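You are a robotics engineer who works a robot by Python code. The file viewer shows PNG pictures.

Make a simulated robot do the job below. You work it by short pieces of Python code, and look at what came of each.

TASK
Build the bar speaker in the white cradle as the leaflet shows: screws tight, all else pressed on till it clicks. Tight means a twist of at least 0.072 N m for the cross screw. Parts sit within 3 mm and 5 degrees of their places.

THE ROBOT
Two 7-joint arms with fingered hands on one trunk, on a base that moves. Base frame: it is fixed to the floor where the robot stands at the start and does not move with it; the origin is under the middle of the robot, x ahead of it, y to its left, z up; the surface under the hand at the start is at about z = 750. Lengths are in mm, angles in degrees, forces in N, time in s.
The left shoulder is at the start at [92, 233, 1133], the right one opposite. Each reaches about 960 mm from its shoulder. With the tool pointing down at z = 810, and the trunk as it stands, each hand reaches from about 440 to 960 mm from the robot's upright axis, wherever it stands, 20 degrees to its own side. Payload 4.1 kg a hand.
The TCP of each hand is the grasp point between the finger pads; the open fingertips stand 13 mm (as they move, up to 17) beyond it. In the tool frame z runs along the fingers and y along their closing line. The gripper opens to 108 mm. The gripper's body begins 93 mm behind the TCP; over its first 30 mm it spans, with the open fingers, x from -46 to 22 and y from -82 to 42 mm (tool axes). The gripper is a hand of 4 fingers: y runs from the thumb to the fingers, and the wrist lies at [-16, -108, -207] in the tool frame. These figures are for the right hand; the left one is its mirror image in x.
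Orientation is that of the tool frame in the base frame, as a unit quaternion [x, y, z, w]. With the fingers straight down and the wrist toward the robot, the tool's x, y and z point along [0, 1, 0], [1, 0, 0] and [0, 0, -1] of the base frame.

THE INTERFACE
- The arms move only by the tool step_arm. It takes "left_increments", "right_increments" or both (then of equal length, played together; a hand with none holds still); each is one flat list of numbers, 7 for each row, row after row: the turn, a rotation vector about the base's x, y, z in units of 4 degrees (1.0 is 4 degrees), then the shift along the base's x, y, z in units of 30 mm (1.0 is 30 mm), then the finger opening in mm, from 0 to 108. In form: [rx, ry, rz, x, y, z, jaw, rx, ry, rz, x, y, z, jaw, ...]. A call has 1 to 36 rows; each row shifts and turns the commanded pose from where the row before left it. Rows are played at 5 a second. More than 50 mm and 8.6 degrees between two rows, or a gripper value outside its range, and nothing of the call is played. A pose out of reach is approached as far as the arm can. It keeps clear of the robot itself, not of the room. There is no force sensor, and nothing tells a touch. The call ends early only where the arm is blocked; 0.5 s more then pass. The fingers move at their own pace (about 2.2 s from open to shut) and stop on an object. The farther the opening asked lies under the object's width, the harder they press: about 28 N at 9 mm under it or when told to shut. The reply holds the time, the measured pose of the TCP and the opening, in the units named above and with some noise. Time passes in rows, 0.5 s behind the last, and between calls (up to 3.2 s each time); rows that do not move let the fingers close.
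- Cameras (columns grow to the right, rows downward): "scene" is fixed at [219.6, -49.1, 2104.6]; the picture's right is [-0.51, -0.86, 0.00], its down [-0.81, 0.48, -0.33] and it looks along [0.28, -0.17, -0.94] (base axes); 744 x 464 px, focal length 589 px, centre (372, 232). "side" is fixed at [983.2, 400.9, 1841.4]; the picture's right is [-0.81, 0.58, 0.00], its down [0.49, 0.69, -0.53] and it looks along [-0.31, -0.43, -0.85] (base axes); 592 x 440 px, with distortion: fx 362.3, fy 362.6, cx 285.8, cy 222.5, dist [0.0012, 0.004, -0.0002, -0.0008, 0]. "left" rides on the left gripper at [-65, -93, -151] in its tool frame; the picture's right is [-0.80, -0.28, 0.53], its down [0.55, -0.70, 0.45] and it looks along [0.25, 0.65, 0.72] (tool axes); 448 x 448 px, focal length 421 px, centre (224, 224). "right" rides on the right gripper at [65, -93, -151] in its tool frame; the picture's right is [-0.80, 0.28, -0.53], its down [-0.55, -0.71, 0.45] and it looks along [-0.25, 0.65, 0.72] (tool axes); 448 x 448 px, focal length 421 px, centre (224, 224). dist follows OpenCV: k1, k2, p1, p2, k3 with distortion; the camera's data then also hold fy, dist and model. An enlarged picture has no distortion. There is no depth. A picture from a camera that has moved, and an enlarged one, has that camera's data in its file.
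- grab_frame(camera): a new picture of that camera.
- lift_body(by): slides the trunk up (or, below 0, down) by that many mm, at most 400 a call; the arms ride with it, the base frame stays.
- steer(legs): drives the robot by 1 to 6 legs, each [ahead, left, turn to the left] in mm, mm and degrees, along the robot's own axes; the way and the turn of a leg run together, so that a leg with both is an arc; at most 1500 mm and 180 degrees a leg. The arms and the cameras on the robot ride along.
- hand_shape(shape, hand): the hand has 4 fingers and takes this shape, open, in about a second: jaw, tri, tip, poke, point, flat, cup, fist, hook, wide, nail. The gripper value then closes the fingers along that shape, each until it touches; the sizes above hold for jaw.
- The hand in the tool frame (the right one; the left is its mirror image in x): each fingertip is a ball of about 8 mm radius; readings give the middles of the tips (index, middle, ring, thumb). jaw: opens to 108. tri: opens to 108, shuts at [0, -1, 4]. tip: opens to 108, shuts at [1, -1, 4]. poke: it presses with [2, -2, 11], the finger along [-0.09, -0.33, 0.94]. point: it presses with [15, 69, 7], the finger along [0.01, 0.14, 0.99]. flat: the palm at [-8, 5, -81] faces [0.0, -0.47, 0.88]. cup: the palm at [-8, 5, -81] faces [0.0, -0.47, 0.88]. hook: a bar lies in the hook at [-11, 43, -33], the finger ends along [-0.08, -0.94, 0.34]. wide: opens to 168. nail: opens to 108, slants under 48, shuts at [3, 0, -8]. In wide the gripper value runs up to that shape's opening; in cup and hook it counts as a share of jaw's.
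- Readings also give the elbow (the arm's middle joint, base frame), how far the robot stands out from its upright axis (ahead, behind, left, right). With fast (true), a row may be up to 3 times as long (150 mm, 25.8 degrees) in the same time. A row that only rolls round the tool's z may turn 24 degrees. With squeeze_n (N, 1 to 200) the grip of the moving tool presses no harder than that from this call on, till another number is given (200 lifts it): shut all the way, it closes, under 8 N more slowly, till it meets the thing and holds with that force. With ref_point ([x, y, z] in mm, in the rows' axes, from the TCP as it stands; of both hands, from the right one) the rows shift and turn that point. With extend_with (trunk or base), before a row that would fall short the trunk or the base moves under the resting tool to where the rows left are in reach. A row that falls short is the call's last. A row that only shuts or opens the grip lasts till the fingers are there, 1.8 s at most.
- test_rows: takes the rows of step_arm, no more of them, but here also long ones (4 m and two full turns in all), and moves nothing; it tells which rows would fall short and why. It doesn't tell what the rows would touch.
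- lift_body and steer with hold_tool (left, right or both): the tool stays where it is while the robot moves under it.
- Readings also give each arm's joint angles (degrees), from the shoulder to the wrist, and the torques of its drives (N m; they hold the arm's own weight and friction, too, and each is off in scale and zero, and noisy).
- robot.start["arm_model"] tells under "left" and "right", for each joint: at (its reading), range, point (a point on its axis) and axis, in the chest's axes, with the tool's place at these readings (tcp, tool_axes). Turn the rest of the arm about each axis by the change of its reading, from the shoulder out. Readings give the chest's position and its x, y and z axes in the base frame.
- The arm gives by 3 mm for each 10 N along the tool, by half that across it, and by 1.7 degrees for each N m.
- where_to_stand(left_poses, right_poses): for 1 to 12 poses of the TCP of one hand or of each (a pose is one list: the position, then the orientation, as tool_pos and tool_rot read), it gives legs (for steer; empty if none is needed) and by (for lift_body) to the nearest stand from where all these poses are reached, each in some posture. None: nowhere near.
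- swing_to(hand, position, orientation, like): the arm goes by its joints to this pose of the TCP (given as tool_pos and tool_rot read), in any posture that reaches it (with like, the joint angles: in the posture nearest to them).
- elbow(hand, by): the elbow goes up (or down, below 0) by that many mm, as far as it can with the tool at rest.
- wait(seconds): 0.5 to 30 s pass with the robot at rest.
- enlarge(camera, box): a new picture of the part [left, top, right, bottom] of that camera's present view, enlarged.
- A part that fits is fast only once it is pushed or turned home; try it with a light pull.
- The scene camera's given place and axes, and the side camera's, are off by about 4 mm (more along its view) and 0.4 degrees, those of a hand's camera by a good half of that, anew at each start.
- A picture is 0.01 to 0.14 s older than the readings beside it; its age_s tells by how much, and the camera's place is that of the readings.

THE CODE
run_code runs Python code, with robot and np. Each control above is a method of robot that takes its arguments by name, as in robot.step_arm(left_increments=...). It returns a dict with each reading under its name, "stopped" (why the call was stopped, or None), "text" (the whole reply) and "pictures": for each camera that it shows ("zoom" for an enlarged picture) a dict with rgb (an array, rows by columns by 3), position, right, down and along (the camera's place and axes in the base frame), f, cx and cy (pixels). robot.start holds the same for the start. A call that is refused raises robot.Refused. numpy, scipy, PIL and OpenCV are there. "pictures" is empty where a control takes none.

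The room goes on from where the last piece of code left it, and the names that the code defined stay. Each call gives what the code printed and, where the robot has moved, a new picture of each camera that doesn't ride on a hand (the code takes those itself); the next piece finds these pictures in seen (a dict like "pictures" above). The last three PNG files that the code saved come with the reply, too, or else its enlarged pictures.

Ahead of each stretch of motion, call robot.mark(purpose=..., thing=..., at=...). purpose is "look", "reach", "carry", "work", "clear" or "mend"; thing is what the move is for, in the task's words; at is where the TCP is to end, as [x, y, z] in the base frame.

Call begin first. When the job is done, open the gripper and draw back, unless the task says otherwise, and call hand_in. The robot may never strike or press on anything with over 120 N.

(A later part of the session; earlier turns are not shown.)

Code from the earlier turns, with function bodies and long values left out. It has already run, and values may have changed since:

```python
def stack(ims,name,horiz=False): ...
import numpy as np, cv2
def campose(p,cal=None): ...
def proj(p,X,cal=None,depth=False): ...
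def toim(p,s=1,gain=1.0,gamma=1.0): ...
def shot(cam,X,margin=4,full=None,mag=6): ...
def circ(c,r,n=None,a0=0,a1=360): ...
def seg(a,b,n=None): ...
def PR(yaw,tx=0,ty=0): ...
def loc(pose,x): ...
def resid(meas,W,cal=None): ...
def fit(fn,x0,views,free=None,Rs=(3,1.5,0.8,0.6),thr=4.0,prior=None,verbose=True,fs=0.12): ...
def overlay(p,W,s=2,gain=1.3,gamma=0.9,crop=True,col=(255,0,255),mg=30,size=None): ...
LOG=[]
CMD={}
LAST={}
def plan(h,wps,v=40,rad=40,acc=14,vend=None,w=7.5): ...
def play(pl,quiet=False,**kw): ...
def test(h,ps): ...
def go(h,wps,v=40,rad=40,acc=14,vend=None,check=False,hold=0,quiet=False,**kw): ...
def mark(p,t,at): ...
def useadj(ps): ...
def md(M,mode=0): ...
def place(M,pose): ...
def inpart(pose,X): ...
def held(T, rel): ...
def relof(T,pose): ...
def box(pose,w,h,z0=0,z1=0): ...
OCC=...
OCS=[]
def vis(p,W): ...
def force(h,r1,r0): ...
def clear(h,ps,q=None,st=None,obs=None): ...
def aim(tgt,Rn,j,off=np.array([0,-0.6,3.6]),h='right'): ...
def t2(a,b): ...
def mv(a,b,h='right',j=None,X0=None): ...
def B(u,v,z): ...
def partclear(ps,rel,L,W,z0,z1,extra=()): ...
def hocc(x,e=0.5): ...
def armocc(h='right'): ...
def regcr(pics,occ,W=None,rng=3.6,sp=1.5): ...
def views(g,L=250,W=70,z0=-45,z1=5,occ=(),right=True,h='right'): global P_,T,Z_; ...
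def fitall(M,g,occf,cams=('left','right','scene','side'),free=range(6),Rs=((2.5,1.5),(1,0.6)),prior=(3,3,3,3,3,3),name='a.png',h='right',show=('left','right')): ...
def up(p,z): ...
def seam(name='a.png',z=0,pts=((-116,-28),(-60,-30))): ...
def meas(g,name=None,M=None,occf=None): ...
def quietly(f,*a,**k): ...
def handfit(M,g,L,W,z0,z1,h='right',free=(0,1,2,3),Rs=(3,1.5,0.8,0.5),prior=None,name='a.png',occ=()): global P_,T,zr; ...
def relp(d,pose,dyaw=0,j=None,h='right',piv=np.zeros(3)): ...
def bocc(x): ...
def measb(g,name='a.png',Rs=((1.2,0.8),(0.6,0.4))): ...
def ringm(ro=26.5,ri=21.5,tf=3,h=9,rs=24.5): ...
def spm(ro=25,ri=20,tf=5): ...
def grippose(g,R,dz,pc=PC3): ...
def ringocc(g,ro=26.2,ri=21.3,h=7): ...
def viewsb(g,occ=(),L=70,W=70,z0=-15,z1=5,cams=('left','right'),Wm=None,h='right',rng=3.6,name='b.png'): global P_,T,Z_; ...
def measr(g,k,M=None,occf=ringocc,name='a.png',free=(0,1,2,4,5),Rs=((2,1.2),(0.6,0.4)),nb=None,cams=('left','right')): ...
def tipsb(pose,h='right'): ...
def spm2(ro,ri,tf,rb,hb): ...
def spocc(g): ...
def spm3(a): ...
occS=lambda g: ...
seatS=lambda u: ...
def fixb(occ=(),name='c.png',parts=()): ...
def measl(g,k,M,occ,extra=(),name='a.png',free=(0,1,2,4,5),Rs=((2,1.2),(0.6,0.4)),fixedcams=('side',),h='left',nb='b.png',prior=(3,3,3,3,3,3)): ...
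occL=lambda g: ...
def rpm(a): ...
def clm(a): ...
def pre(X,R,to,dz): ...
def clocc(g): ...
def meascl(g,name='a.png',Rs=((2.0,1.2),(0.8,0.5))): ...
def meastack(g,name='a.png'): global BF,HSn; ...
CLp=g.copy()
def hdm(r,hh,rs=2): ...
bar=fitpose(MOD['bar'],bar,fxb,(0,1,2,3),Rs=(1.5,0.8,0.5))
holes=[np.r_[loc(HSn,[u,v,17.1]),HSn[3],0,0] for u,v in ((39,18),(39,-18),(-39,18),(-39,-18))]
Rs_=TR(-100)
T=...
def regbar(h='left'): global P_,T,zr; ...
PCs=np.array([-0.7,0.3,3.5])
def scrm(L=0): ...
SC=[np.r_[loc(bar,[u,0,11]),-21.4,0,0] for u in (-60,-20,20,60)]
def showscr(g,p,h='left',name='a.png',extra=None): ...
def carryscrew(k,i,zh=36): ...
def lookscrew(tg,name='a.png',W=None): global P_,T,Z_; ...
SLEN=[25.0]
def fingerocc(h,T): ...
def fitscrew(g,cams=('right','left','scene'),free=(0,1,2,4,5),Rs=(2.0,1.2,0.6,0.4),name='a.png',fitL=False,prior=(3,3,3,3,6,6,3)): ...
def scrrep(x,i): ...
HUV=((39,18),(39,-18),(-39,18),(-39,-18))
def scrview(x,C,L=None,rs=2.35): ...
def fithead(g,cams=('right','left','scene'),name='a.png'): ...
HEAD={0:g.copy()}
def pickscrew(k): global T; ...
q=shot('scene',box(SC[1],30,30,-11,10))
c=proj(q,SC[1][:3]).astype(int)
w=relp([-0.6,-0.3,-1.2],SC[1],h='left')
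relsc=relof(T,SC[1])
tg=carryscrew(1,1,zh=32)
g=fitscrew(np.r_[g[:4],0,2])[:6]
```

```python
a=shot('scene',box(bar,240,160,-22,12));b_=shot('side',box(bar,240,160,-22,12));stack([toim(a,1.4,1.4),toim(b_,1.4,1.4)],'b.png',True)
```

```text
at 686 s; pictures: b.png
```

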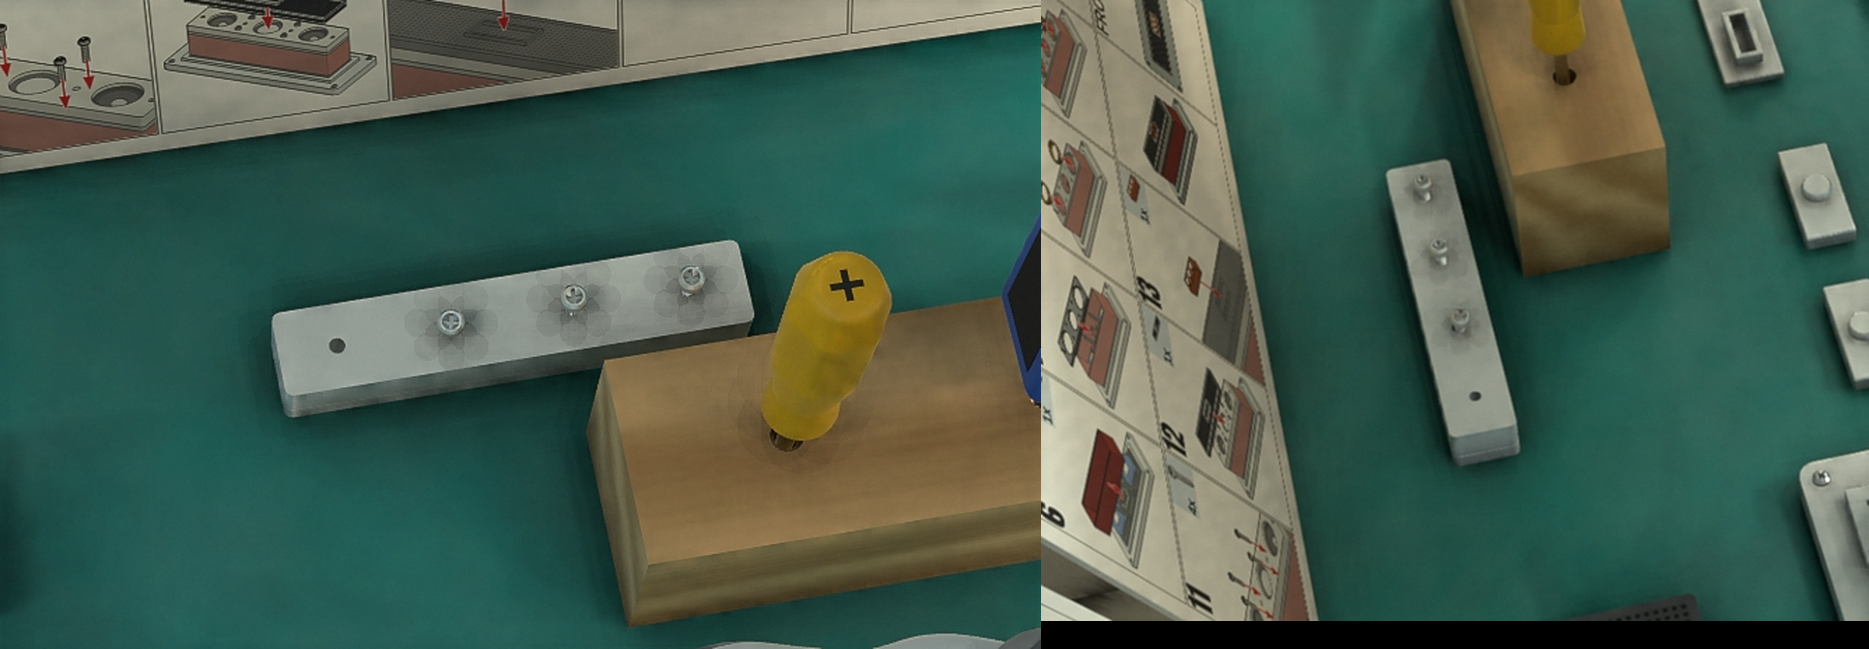

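```python
def fitbarhead(k,p,name='b.png'):
    q=shot('left',box(SC[k],14,14,-11,2),full=p);useadj([q]);OCS[:]=fingerocc('left',T);C=campose(q)[0]
    y,ms=fit(lambda y,i:np.vstack([scrview(y,C)[40:],place(md(circ((0,0,0),3.6,20),0),y)]),SC[k],[q],free=(0,1),Rs=(2.0,1.2,0.6,0.4),verbose=False)
    if name:overlay(q,scrview(y,C)[40:],size=600,gain=1.5,mg=60).save(name)
    OCS[:]=[];return y
def hoverscrew(k,purpose='reach'):
    X=CMD['left'][0];Xh=grippose(SC[k],Rs_,16,PCs)-[0.8,-0.4,0]
    via=[(X+[0,0,max(5,868-X[2])],None,17)]+([(B(70,680,868),Rs_,17),(Xh+[0,0,50]+PR(-21.4)@[-10,3,0],Rs_,17)] if k>=2 else [(Xh+[0,0,55]+PR(-21.4)@[-15,-8,0],Rs_,17)])
    ps=plan('left',via+[(Xh,Rs_,17)],v=45,rad=35,acc=16,vend=4)
    tx=test('left',ps);print(tx[:40],len(ps));clear('left',ps);assert tx.startswith('every row')
    mark(purpose,'cross screw',Xh-[0,0,17]);play({'left':ps},quiet=True)
    p=quietly(regbar);g=fitbarhead(k,p);print('head vs nominal',inpart(SC[k],g[:3]).round(2),'hover',inpart(g,T[0]+T[1]@PCs).round(2),LAST['left_fingertips']);return g
gh=hoverscrew(1,'mend')
```

```text
every row is in reach
left fingertips at 12
clear {'yellow': (63, 5, 11), 'blue': (131, 5, 11), 'leaf1': (116, 1, 11), 'leaf2': (51, 5, 11)} q [ 76.  22. -72.  68. 102. -55. -41.] err 0.0 margin 45 elbow [ 434.   -8. 1070.]
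head vs nominal [-1.53 -1.35  0.  ] hover [ 1.17  0.78 15.19] [[-0.6, 15.7, 5.5], [9.0, -3.7, -50.8], [27.2, -8.1, -60.9], [1.2, -16.9, 4.1]]
at 689 s; pictures: scene, side, b.png
```

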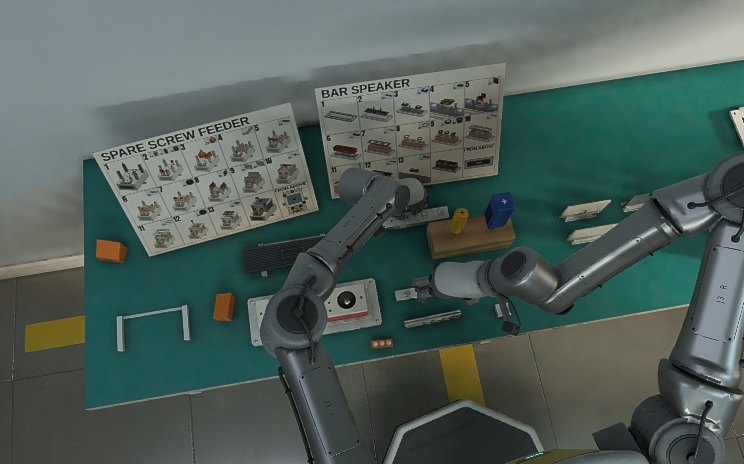

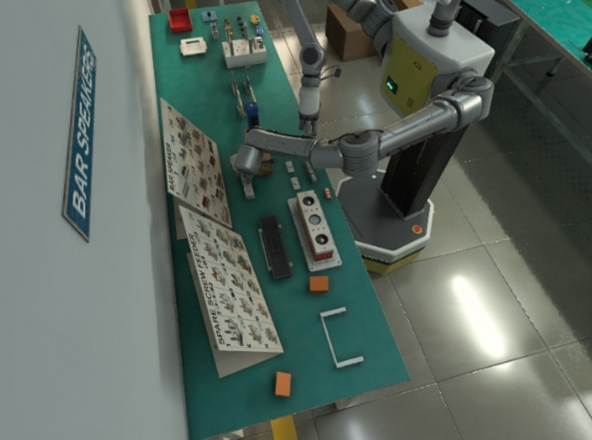

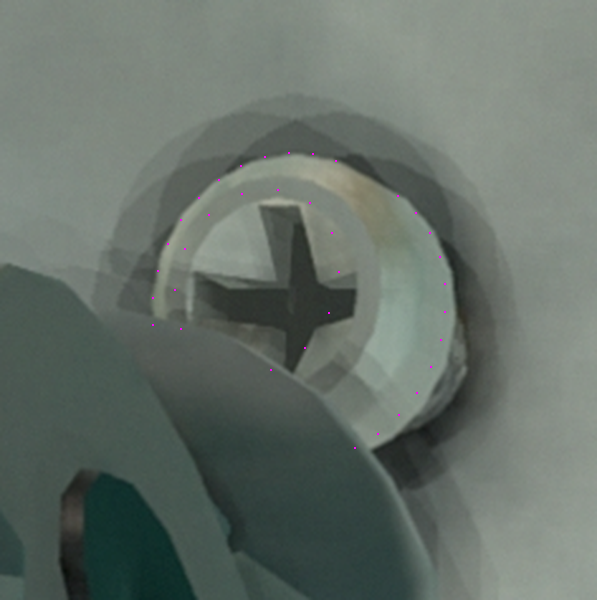

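```python
def pinchscrew(k,gh,du=0.4,z=-1.0):
    tgt=loc(gh,[du,0,z])
    w=aim(tgt,T[1],13,off=PCs,h='left');go('left',[(w[0]+[0,0,7],w[1],13),w],v=7,rad=3,vend=3,quiet=True)
    p=quietly(regbar);e=inpart(gh,T[0]+T[1]@PCs);print('down',e.round(2),LAST['left_fingertips'][0],LAST['left_fingertips'][3])
    d=np.array([du,0,z])-e;assert np.abs(d).max()<2.5
    if np.abs(d).max()>0.7:
        w=relp(d,SC[k],h='left');play({'left':[w]},quiet=True)
        p=quietly(regbar);e=inpart(gh,T[0]+T[1]@PCs);print('corr',e.round(2))
    play({'left':[(w[0],w[1],0)]*2},squeeze_n=3,quiet=True)
    p=quietly(regbar);print('shut',inpart(gh,T[0]+T[1]@PCs).round(2),'w',LAST['left_gripper_width'],LAST['left_fingertips'][0],LAST['left_fingertips'][3]);showscr(gh,p,name='c.png')
pinchscrew(1,gh)
```

```text
down [ 0.95  0.65 -1.07] [-0.9, 13.6, 5.6] [1.1, -14.2, 4.2]
shut [ 0.03  0.33 -0.9 ] w 2.4 [-1.0, 9.6, 5.3] [-0.9, -10.9, 4.4]
at 692 s; pictures: scene, side, c.png
```

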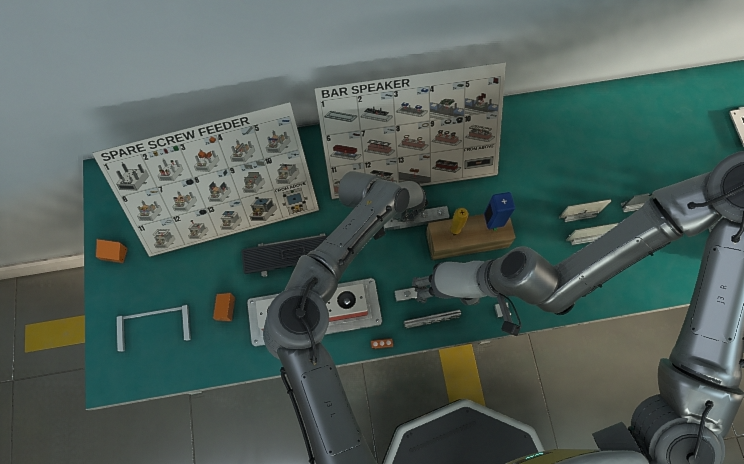

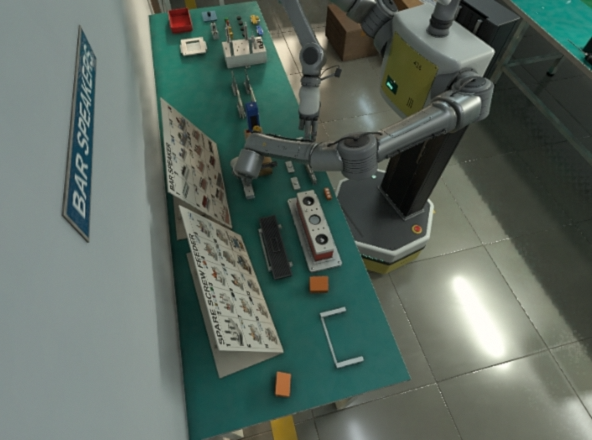

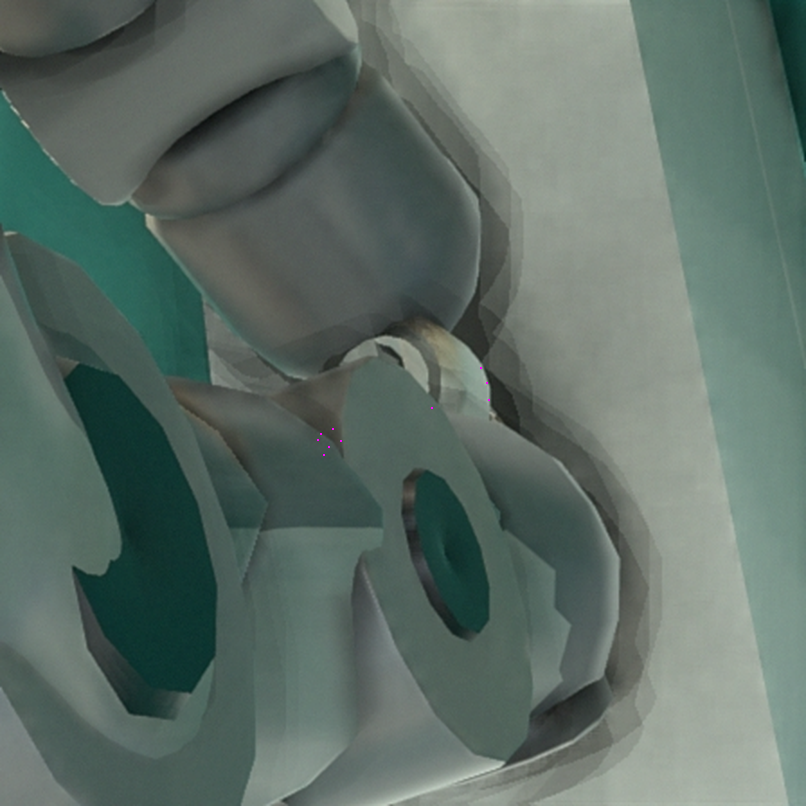

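```python
def tipd(): t=np.array(LAST['left_fingertips']);return t[0,1]-t[3,1]
def carryscrew(k,i,gh,zh=32):
    tg=np.r_[holes[i][:2],holes[i][2]+zh,-21.4,0,0];w=mv(gh,tg,h='left');X=CMD['left'][0]
    mark('carry','cross screw',w[0])
    go('left',[(X+[0,0,20]+0.7*(gh-SC[k])[:3],None,None)],v=7,acc=8,vend=7,quiet=True);print('lifted, tip distance',tipd());assert tipd()>17.5
    via=[(X+[0,0,60]+PR(-21.4)@[-8,0,0],None,None)]+([(B(70,680,X[2]+85),None,None)] if k>=2 else [])
    ps=plan('left',via+[(w[0]+[0,0,22]+PR(-21.4)@[8,8,0],None,None),w],v=42,rad=35,acc=16,vend=4)
    tx=test('left',ps);print(tx[:40],len(ps));clear('left',ps);assert tx.startswith('every row')
    play({'left':ps},quiet=True);print('tip distance',tipd());return tg
relsc=relof(T,gh)
tg=carryscrew(1,1,gh);r0=dict(LAST)
quietly(lookscrew,tg,'b.png');g=held(T,relsc);g=fitscrew(np.r_[g[:4],3,2],Rs=(3,2,1.2,0.6,0.4))[:6];hc=scrrep(g,1)
```

```text
lifted, tip distance 20.5
every row is in reach
left fingertips at 12
clear {'yellow': (65, 5, 0), 'blue': (134, 5, 0), 'leaf1': (118, 1, 0), 'leaf2': (57, 5, 0)} q [ 67.  69. -71. 118. 107. -50. -37.] err 0.0 margin 26 elbow [ 345.  278. 1146.]
tip distance 20.5
[('right', 26), ('left', 2), ('scene', 41)] L 25.51
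head [ 1.63 -0.05 32.06] tip [0.28 2.23 6.69] tilt [5.2 3. ]
at 696 s; pictures: scene, side, b.png, a.png
```

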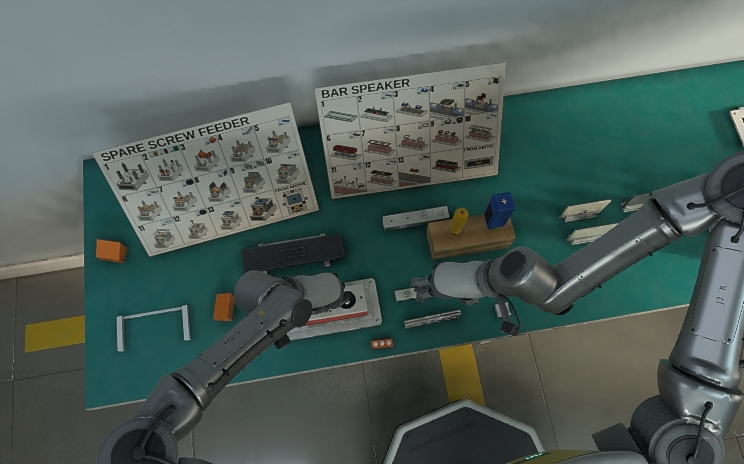

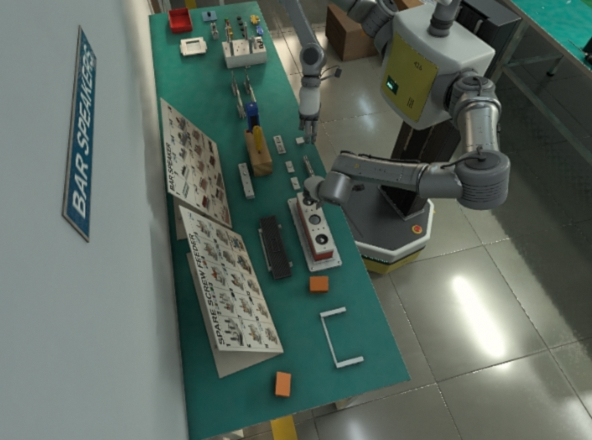

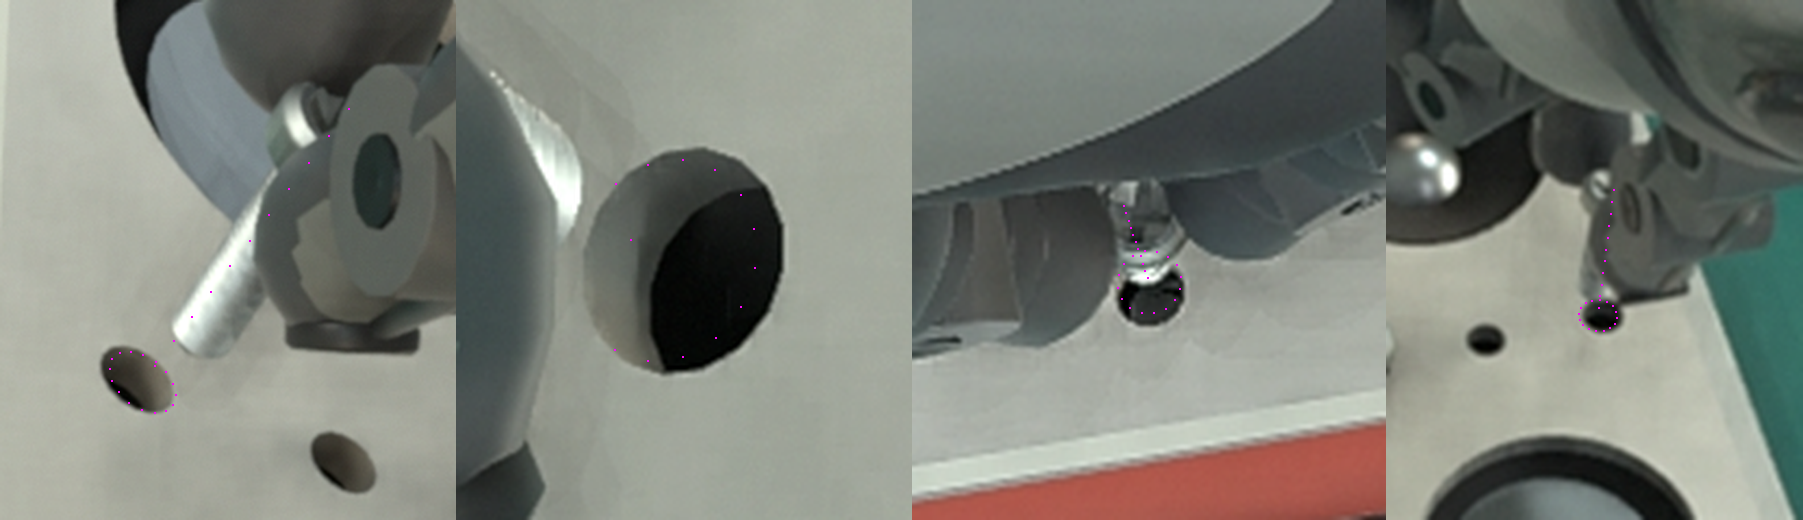

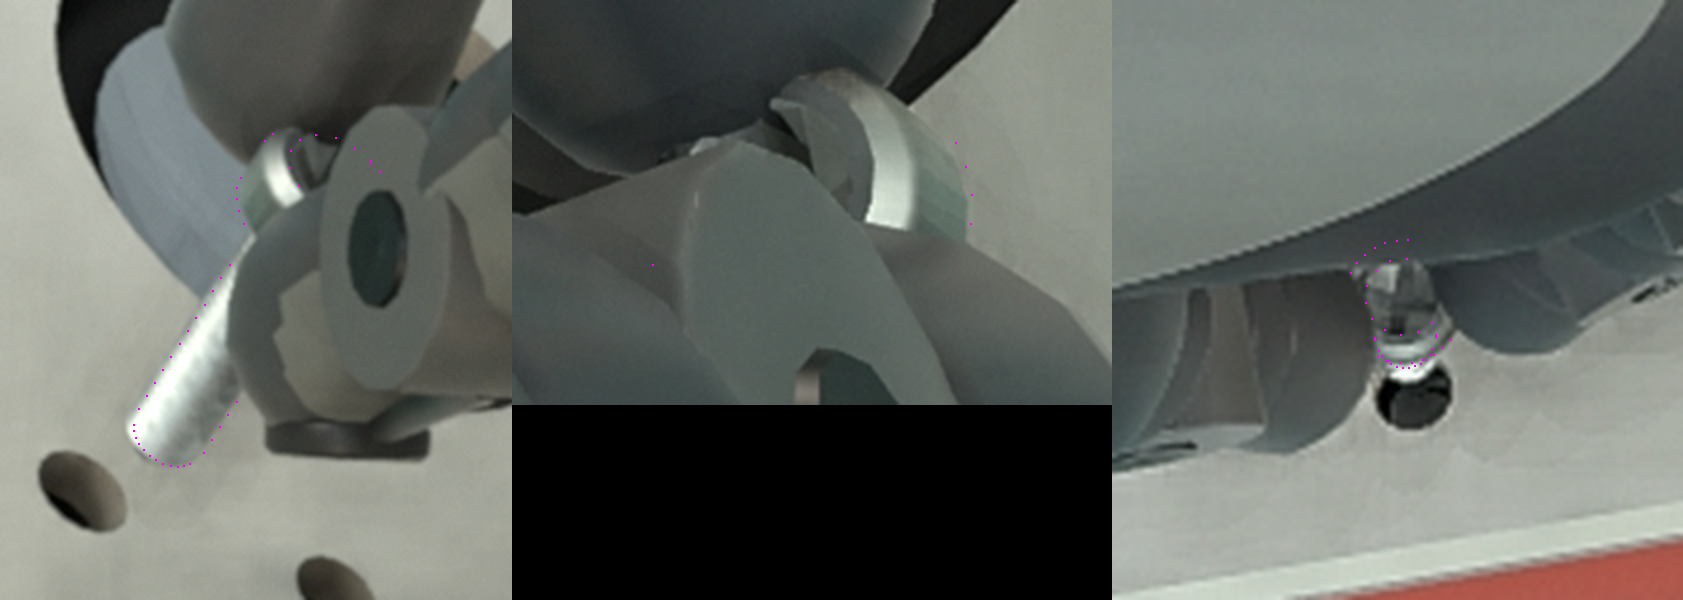

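```python
def fingerocc(h,T):
    tp=np.array(LAST[h+'_fingertips'])@T[1].T+T[0];z=T[1][:,2];y=T[1][:,1]
    return [(tp[0],tp[0]+22*(-0.8*z+0.6*y),7.2),(tp[3],tp[3]+22*(-0.9*z-0.4*y),7.6)]
def scrview(x,C,L=None,rs=2.35):
    L=L or SLEN[0];R=PR(*x[3:6]);c=R.T@(C-x[:3]);o=[]
    d=c[:2]/np.linalg.norm(c[:2]);n=np.array([-d[1],d[0],0]);a0=np.degrees(np.arctan2(d[1],d[0]))
    el=np.arctan2(c[2],np.linalg.norm(c[:2]));z0=-4-min(np.sqrt(4.4**2-rs**2)*np.tan(el)+0.5,L-6)
    for sg in(1,-1):o.append(md(seg(sg*rs*n+[0,0,z0],sg*rs*n+[0,0,-L+1.0],14),0))
    o.append(md(circ((0,0,-L+0.35),rs-0.1,12,a0-70,a0+80),0))
    o.append(md(circ((0,0,-4),4.35,16,a0-85,a0+95),0));o.append(md(circ((0,0,-1.3),4.3,16,a0+95,a0+275),0));o.append(md(circ((0,0,0),2.9,14),0))
    return place(np.vstack(o),x)
def bestscrew(g,name='a.png',cams=('right','left','scene'),sp=2.0):
    vs=[Z_['s'][c] for c in cams];OCS[:]=fingerocc('left',T);best=None
    for dx,dy in ((0,0),(sp,0),(-sp,0),(0,sp),(0,-sp)):
        y,ms=fit(lambda y,i:scrview(y,campose(vs[i])[0]),g+[0,0,0,0,dx,dy],vs,free=(0,1,2,4,5),Rs=(1.5,0.8,0.5,0.35),prior=(3,3,3,3,8,8),verbose=False)
        n=[int((np.abs(resid(m,scrview(y,campose(v)[0])))<0.15).sum()) for m,v in zip(ms,vs)];sc=n[0]*1.5+n[1]*1.5+sum(n[2:])*0.5
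        if best is None or sc>best[0]:best=(sc,y,n)
    y=best[1];print('inl',best[2])
    if name:stack([overlay(v,scrview(y,campose(v)[0]),size=600,gain=1.2,mg=50) for v in vs],name,True)
    OCS[:]=[];return y
g=bestscrew(np.r_[g[:4],3.5,3]);scrrep(g,1)
```

```text
inl [26, 2, 30]
head [ 1.7  -0.21 32.28] tip [0.31 2.27 6.92] tilt [5.6 3.1]
at 696 s; pictures: a.png
```

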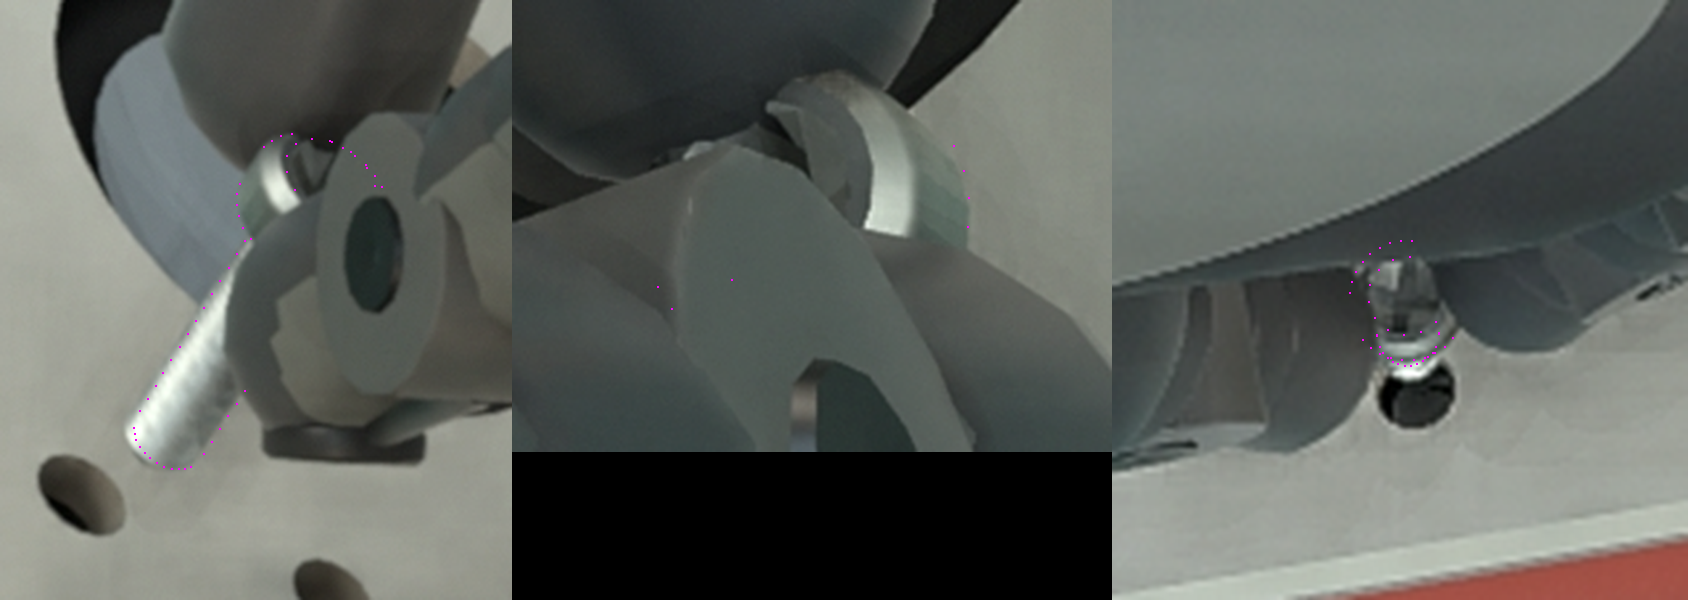

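```python
def scrfit(g,cams=('right','left','scene'),Rs=(1.6,0.9,0.5,0.35),free=(0,1,2,4,5),zmin=None):
    vs=[Z_['s'][c] for c in cams];x=np.array(g,float);fo=fingerocc('left',T)
    for R in Rs:
        keep=[]
        for c,v in zip(cams,vs):
            C=campose(v)[0];W=scrview(x,C);k=np.ones(len(W),bool)
            for z in(-4,-2.5,-1.3):   # hidden by the head
                Pl=inpart(x,W[:40,:3]);Cl=inpart(x,C);t=(z-Pl[:,2])/(Cl[2]-Pl[:,2]);k[:40]&=np.linalg.norm(Pl[:,:2]+t[:,None]*(Cl[:2]-Pl[:,:2]),axis=1)>4.5
            OCS[:]=fo;OCC[:]=[];vv=vis(v,W)
            if c=='left':vv[28:40]|=inpart(np.r_[x[:4],0,0],W[28:40,:3])@(PR(x[3]).T@T[1][:,0])<0.6;vv[28:32]&=True
            k&=vv
            if zmin is not None:k&=W[:,2]>zmin
            keep.append(k)
        OCS[:]=[]
        x,ms=fit(lambda y,i:scrview(y,campose(vs[i])[0])[keep[i]],x,vs,free=free,Rs=(R,),prior=(3,3,3,3,8,8),verbose=False)
    Ws=[scrview(x,campose(v)[0])[k] for v,k in zip(vs,keep)]
    return x,[int((np.abs(resid(m,W))<0.15).sum()) if len(m) else 0 for m,W in zip(ms,Ws)],Ws,vs
def bestscrew(g,name='a.png',sp=2.0,**kw):
    best=None
    for dx,dy in ((0,0),(sp,0),(-sp,0),(0,sp),(0,-sp)):
        y,n,Ws,vs=scrfit(g+[0,0,0,0,dx,dy],**kw);sc=n[0]+n[1]*1.5+sum(n[2:])*0.6
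        if best is None or sc>best[0]:best=(sc,y,n,Ws,vs)
    sc,y,n,Ws,vs=best;print('inl',n)
    if name:stack([overlay(v,W,size=600,gain=1.2,mg=50) for v,W in zip(vs,Ws)],name,True)
    return y
g=bestscrew(np.r_[g[:4],3.5,3]);scrrep(g,1)
```

```text
inl [27, 1, 12]
head [ 3.31 -0.97 33.42] tip [1.74 1.47 8.07] tilt [5.5 3.5]
at 696 s; pictures: a.png
```

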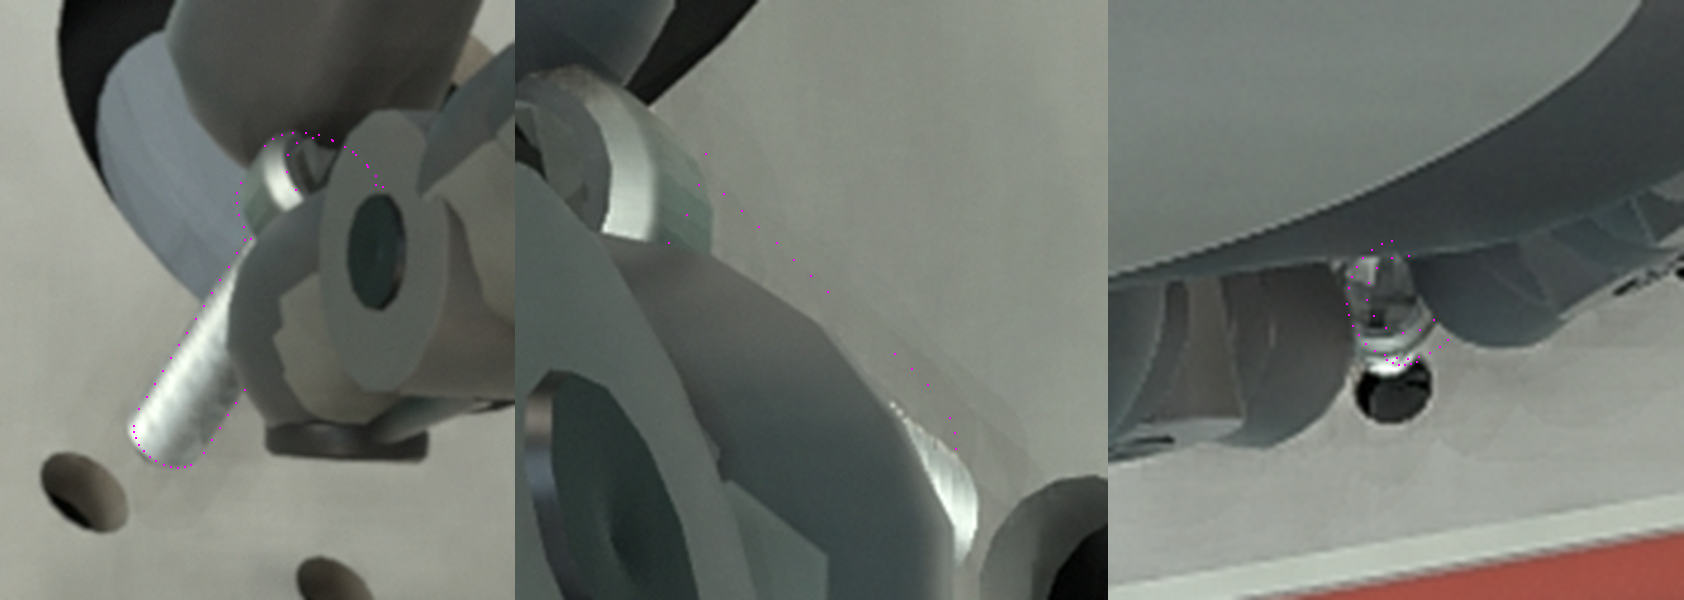

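```python
def frompts(hc,hd,tp):
    d=(np.array(hd,float)-tp);d/=np.linalg.norm(d);return np.r_[loc(hc,hd),hc[3],np.degrees(-np.arcsin(d[1])),np.degrees(np.arcsin(d[0]))]
def showfit(g,name='a.png',cams=('right','left','scene','side')):
    OCS[:]=[];stack([overlay(Z_['s'][c],scrview(g,campose(Z_['s'][c])[0]),size=470,gain=1.0,gamma=1.2,mg=30) for c in cams],name,True)
g=frompts(hc,[1.5,-0.1,31.9],[0.1,1.3,6.5]);scrrep(g,1);showfit(g)
y,n,Ws,vs=scrfit(g,Rs=(0.6,0.4));scrrep(y,1);print(n);showfit(y,'b.png')
```

```text
head [ 1.5 -0.1 31.9] tip [0.1  1.3  6.46] tilt [3.2 3.2]
head [ 1.7  -0.1  32.39] tip [0.69 1.77 6.96] tilt [4.2 2.3]
[26, 3, 10]
at 696 s; pictures: a.png, b.png
```

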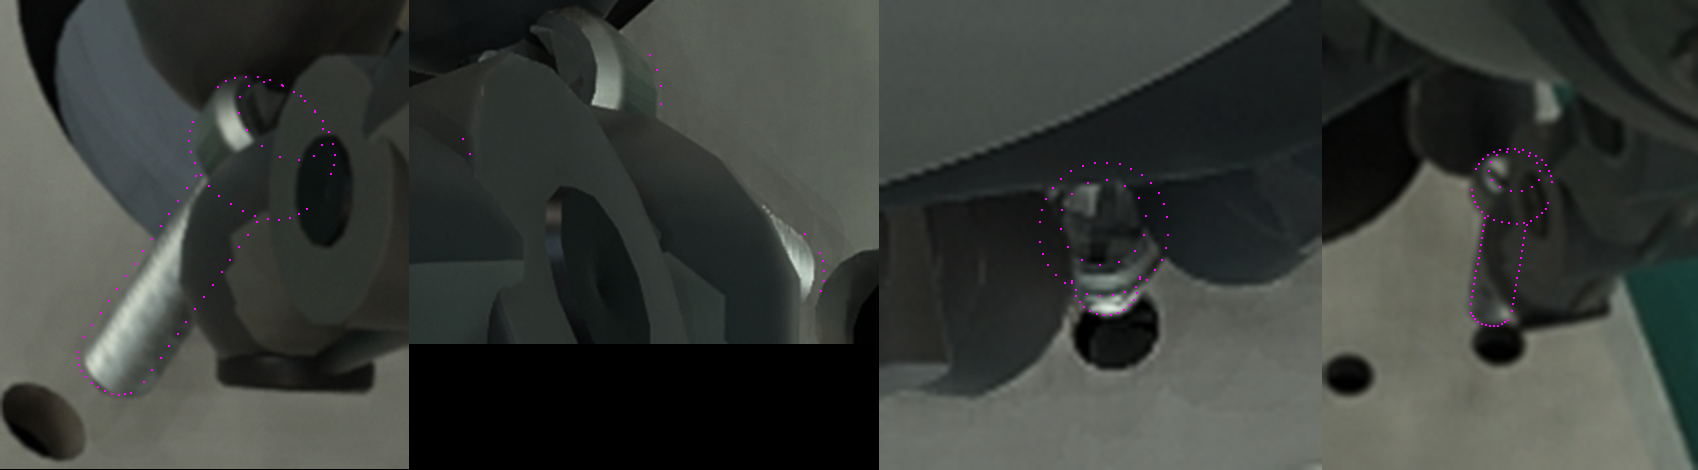

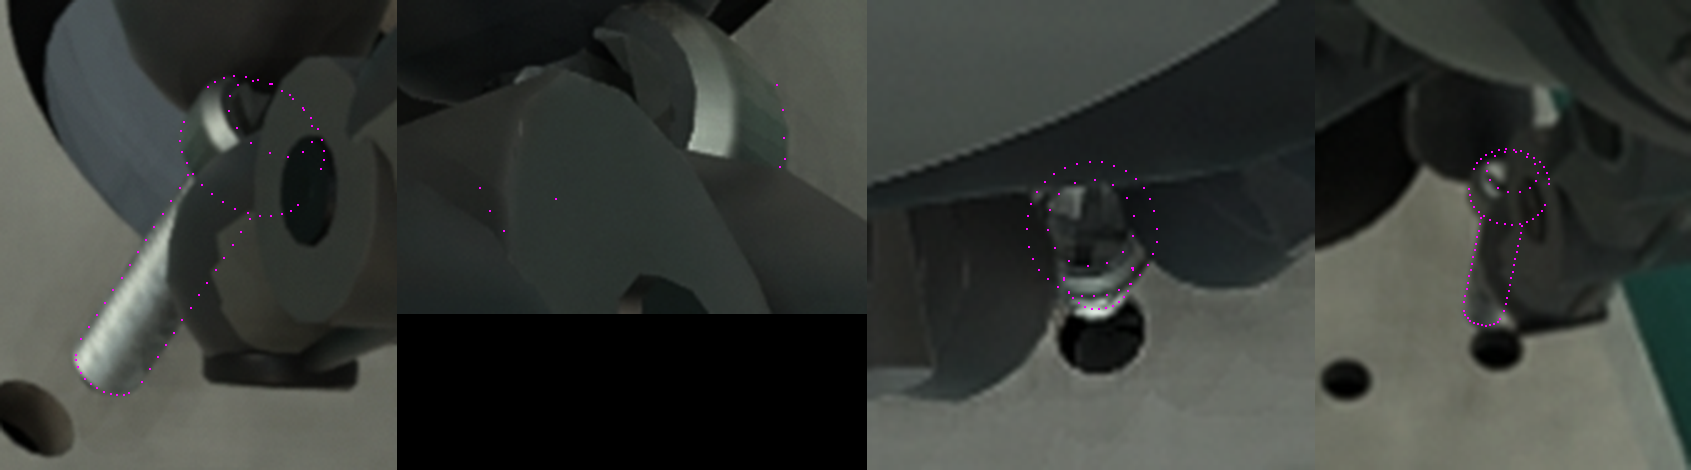

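```python
g=frompts(hc,[1.6,0,32.1],[0.15,1.5,6.7])
A=np.r_[loc(hc,[0.1,0.1,SLEN[0]+1.3]),g[3],0,0];w=mv(g,A,h='left')
go('left',[w],v=4,vend=2,quiet=True)
quietly(lookscrew,A,None);showfit(A,'b.png');y,n,Ws,vs=scrfit(A,Rs=(1.0,0.6,0.4));scrrep(y,1);print(n);showfit(y,'a.png')
```

```text
head [ 0.03 -0.43 26.25] tip [0.17 0.17 0.74] tilt [ 1.3 -0.3]
[27, 2, 29]
at 698 s; pictures: scene, side, b.png, a.png
```

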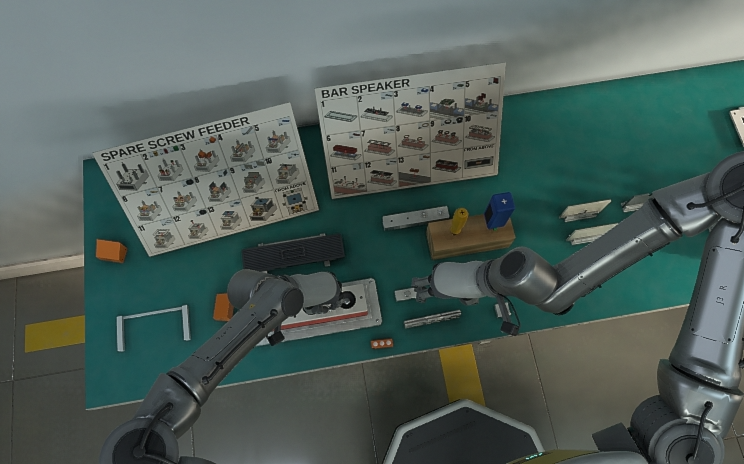

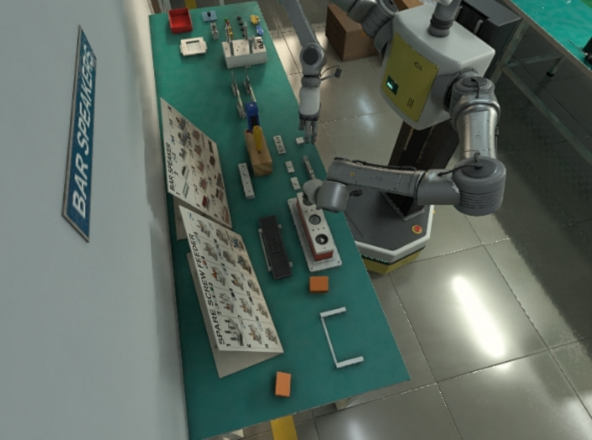

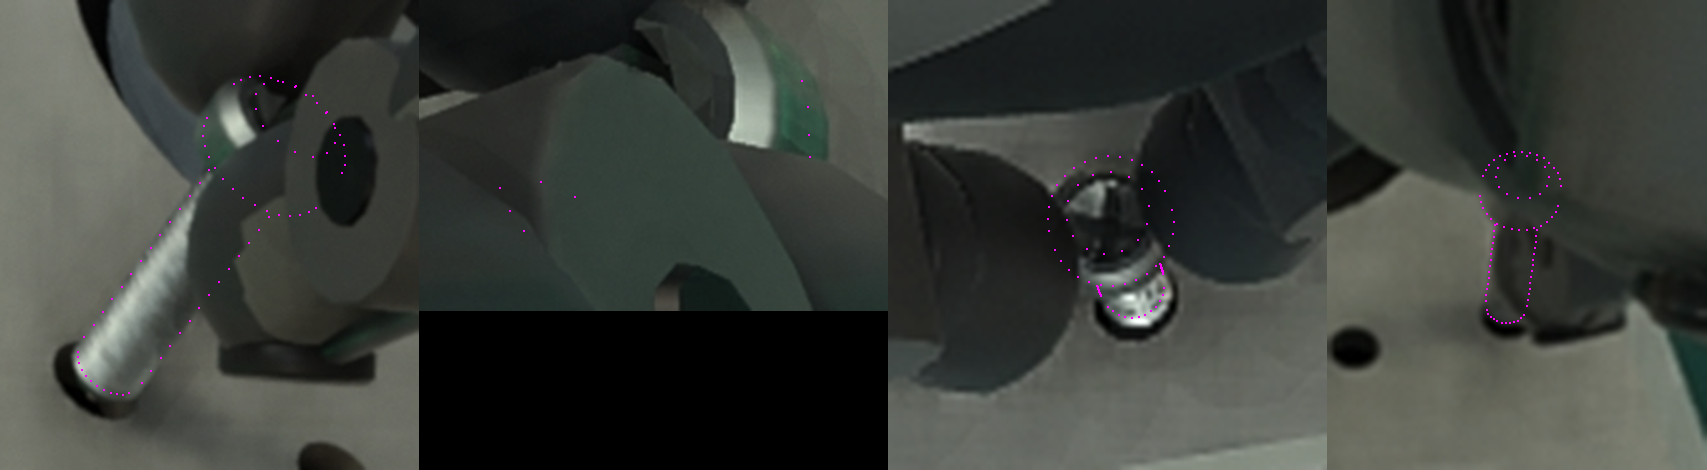

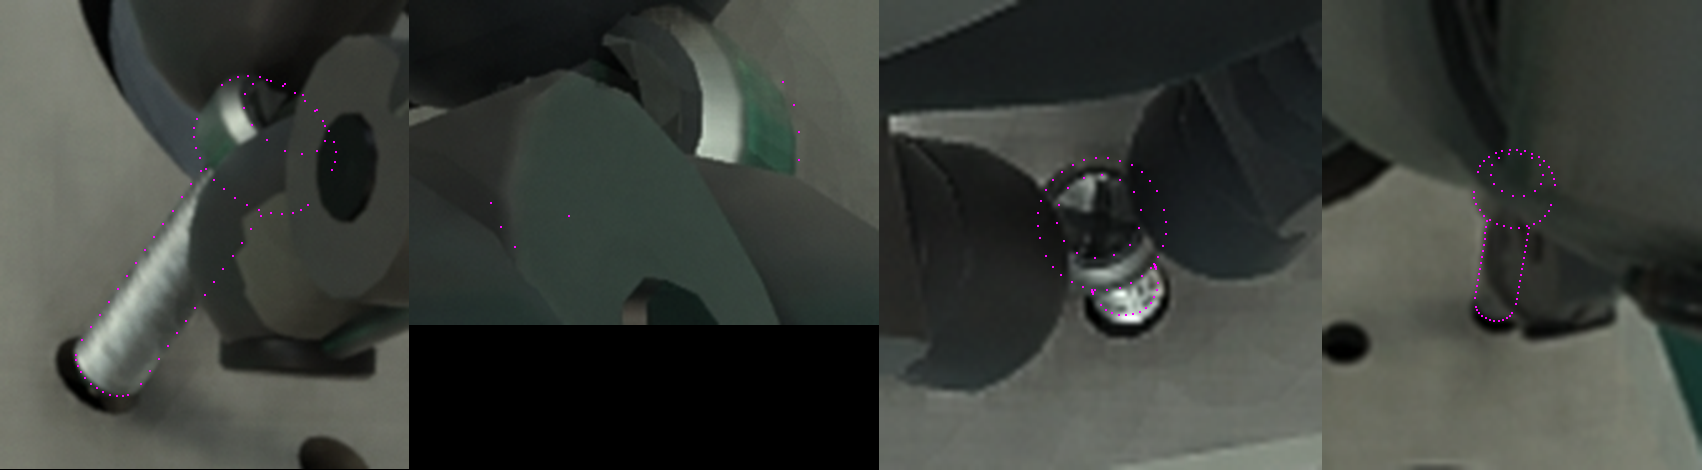

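```python
def insertscrew(g,i):
    hc=np.r_[loc(CLp,[*HUV[i],0]),CLp[3],0,0];off=inpart(hc,holes[i][:3])*[0.6,0.6,0]
    A=np.r_[loc(hc,off+[0,0,12.3]),g[3],0,0];w=mv(g,A,h='left')
    ps=plan('left',[w],v=3.5,acc=3,vend=3);play({'left':ps},quiet=True);print(force('left',LAST,r0).round(1),'tip distance',tipd())
    quietly(lookscrew,A,None);x=fithead(A,name='b.png');scrrep(x,i)
    assert inpart(hc,x[:3])[2]<14.5
    mark('clear','cross screw',w[0]);play({'left':[(w[0],w[1],17)]*2},quiet=True)
    quietly(lookscrew,A,None);x=fithead(np.r_[loc(hc,off+[0,0,8]),-21.4,0,0]);scrrep(x,i);HEAD[i]=x
insertscrew(y,1)
```

```text
[-0.  -1.5  3.2] tip distance 20.0
head [ 0.82  0.03 12.81] tip [  0.82   0.03 -12.7 ] tilt [0. 0.]
head [0.24 0.78 7.52] tip [  0.24   0.78 -18.  ] tilt [0. 0.]
at 701 s; pictures: scene, side, b.png, a.png
```

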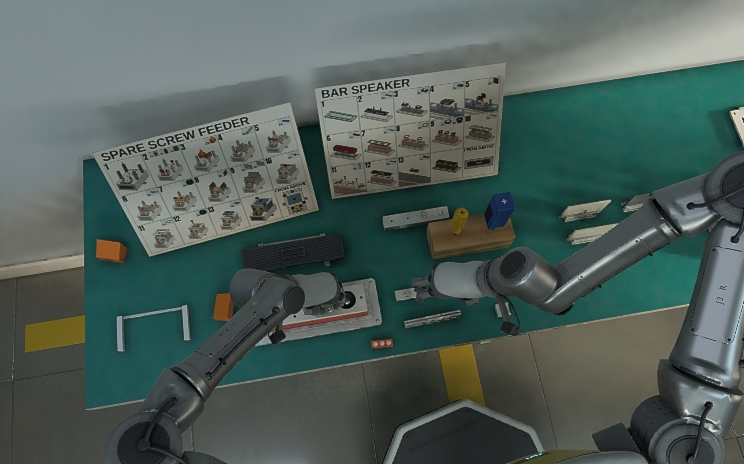

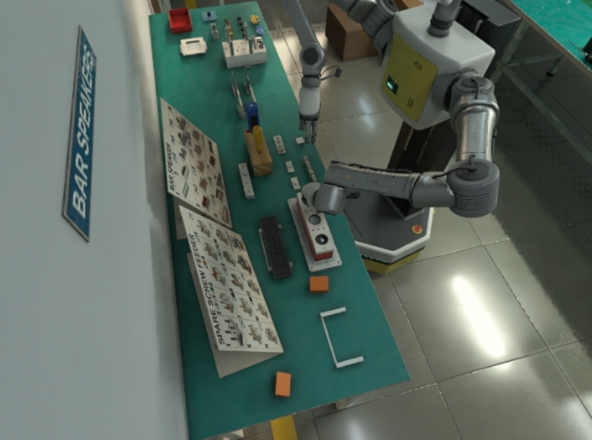

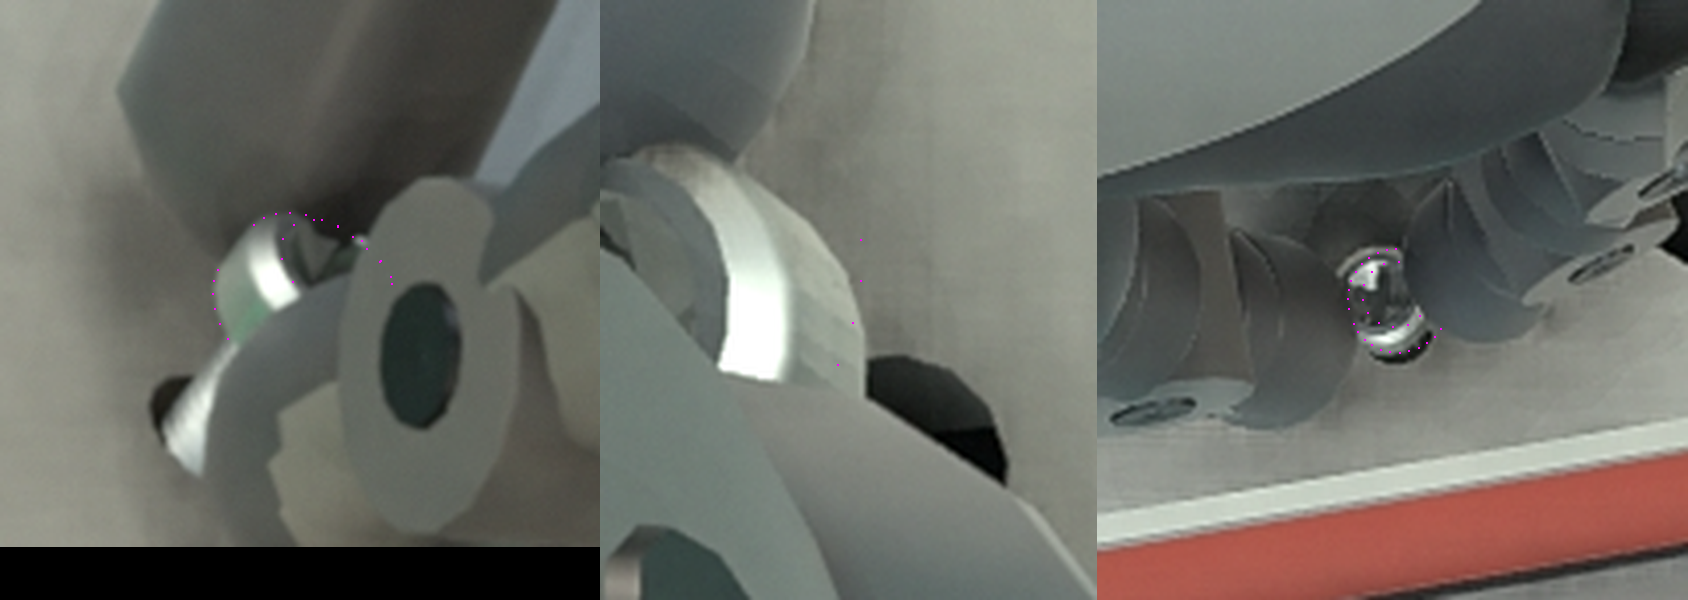

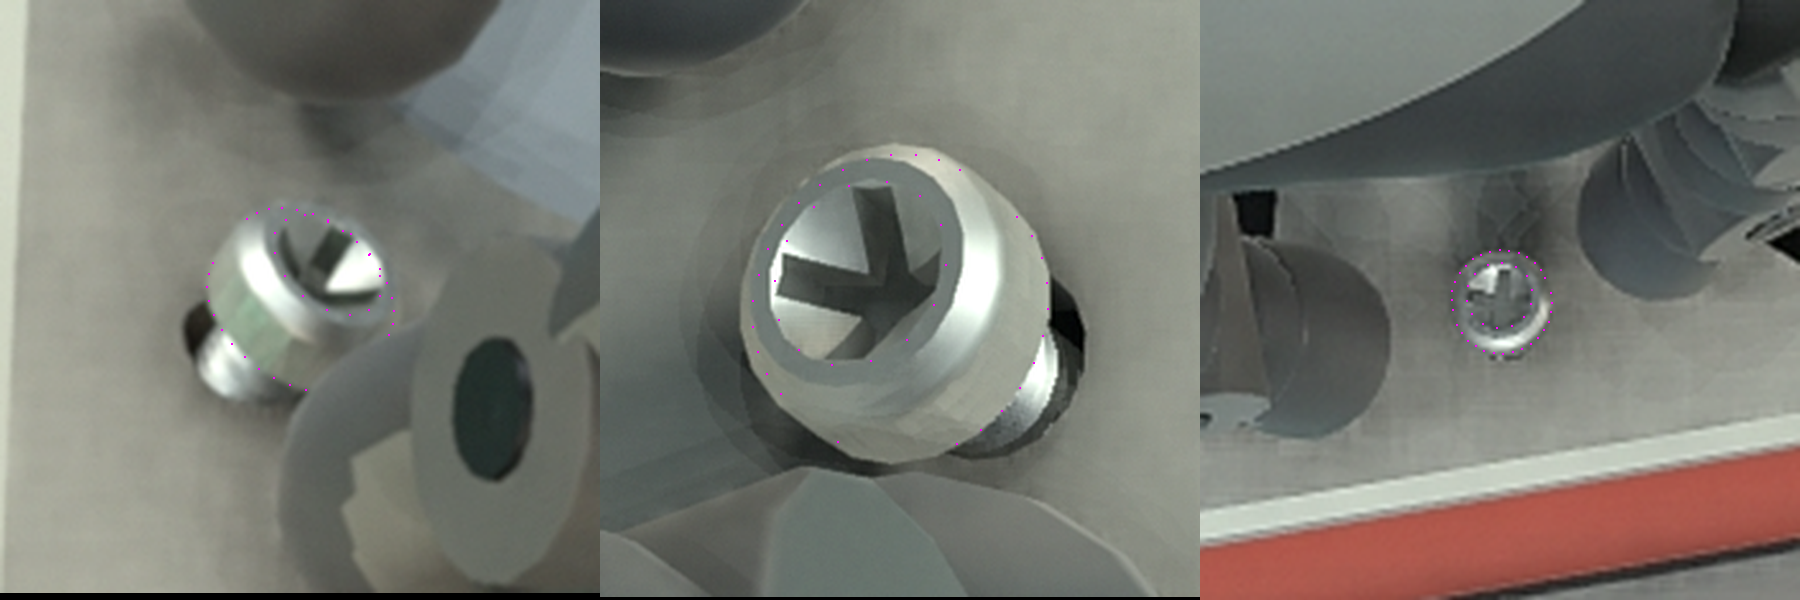

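```python
gh=hoverscrew(2)
if np.hypot(*inpart(SC[2],gh[:3])[:2])<2.5: pinchscrew(2,gh,du=0.0)
```

```text
every row is in reach
left fingertips at 13
clear {'yellow': (34, 5, 12), 'blue': (94, 5, 12), 'leaf1': (126, 1, 7), 'leaf2': (51, 5, 12)} q [ 76.  18. -71.  66.  99. -55. -38.] err 0.0 margin 41 elbow [ 429.  -37. 1064.]
head vs nominal [0.33 0.14 0.  ] hover [-0.47 -1.04 15.17] [[0.2, 15.7, 5.3], [9.0, -3.4, -51.3], [26.7, -8.2, -60.0], [-0.7, -16.4, 3.0]]
down [ 0.3  -0.1  -0.66] [-0.6, 9.9, 3.4] [0.2, -13.7, 2.4]
shut [ 0.25 -0.01 -0.66] w 6.4 [-0.8, 10.4, 4.3] [-1.1, -10.8, 2.9]
at 707 s; pictures: scene, side, b.png, c.png
```

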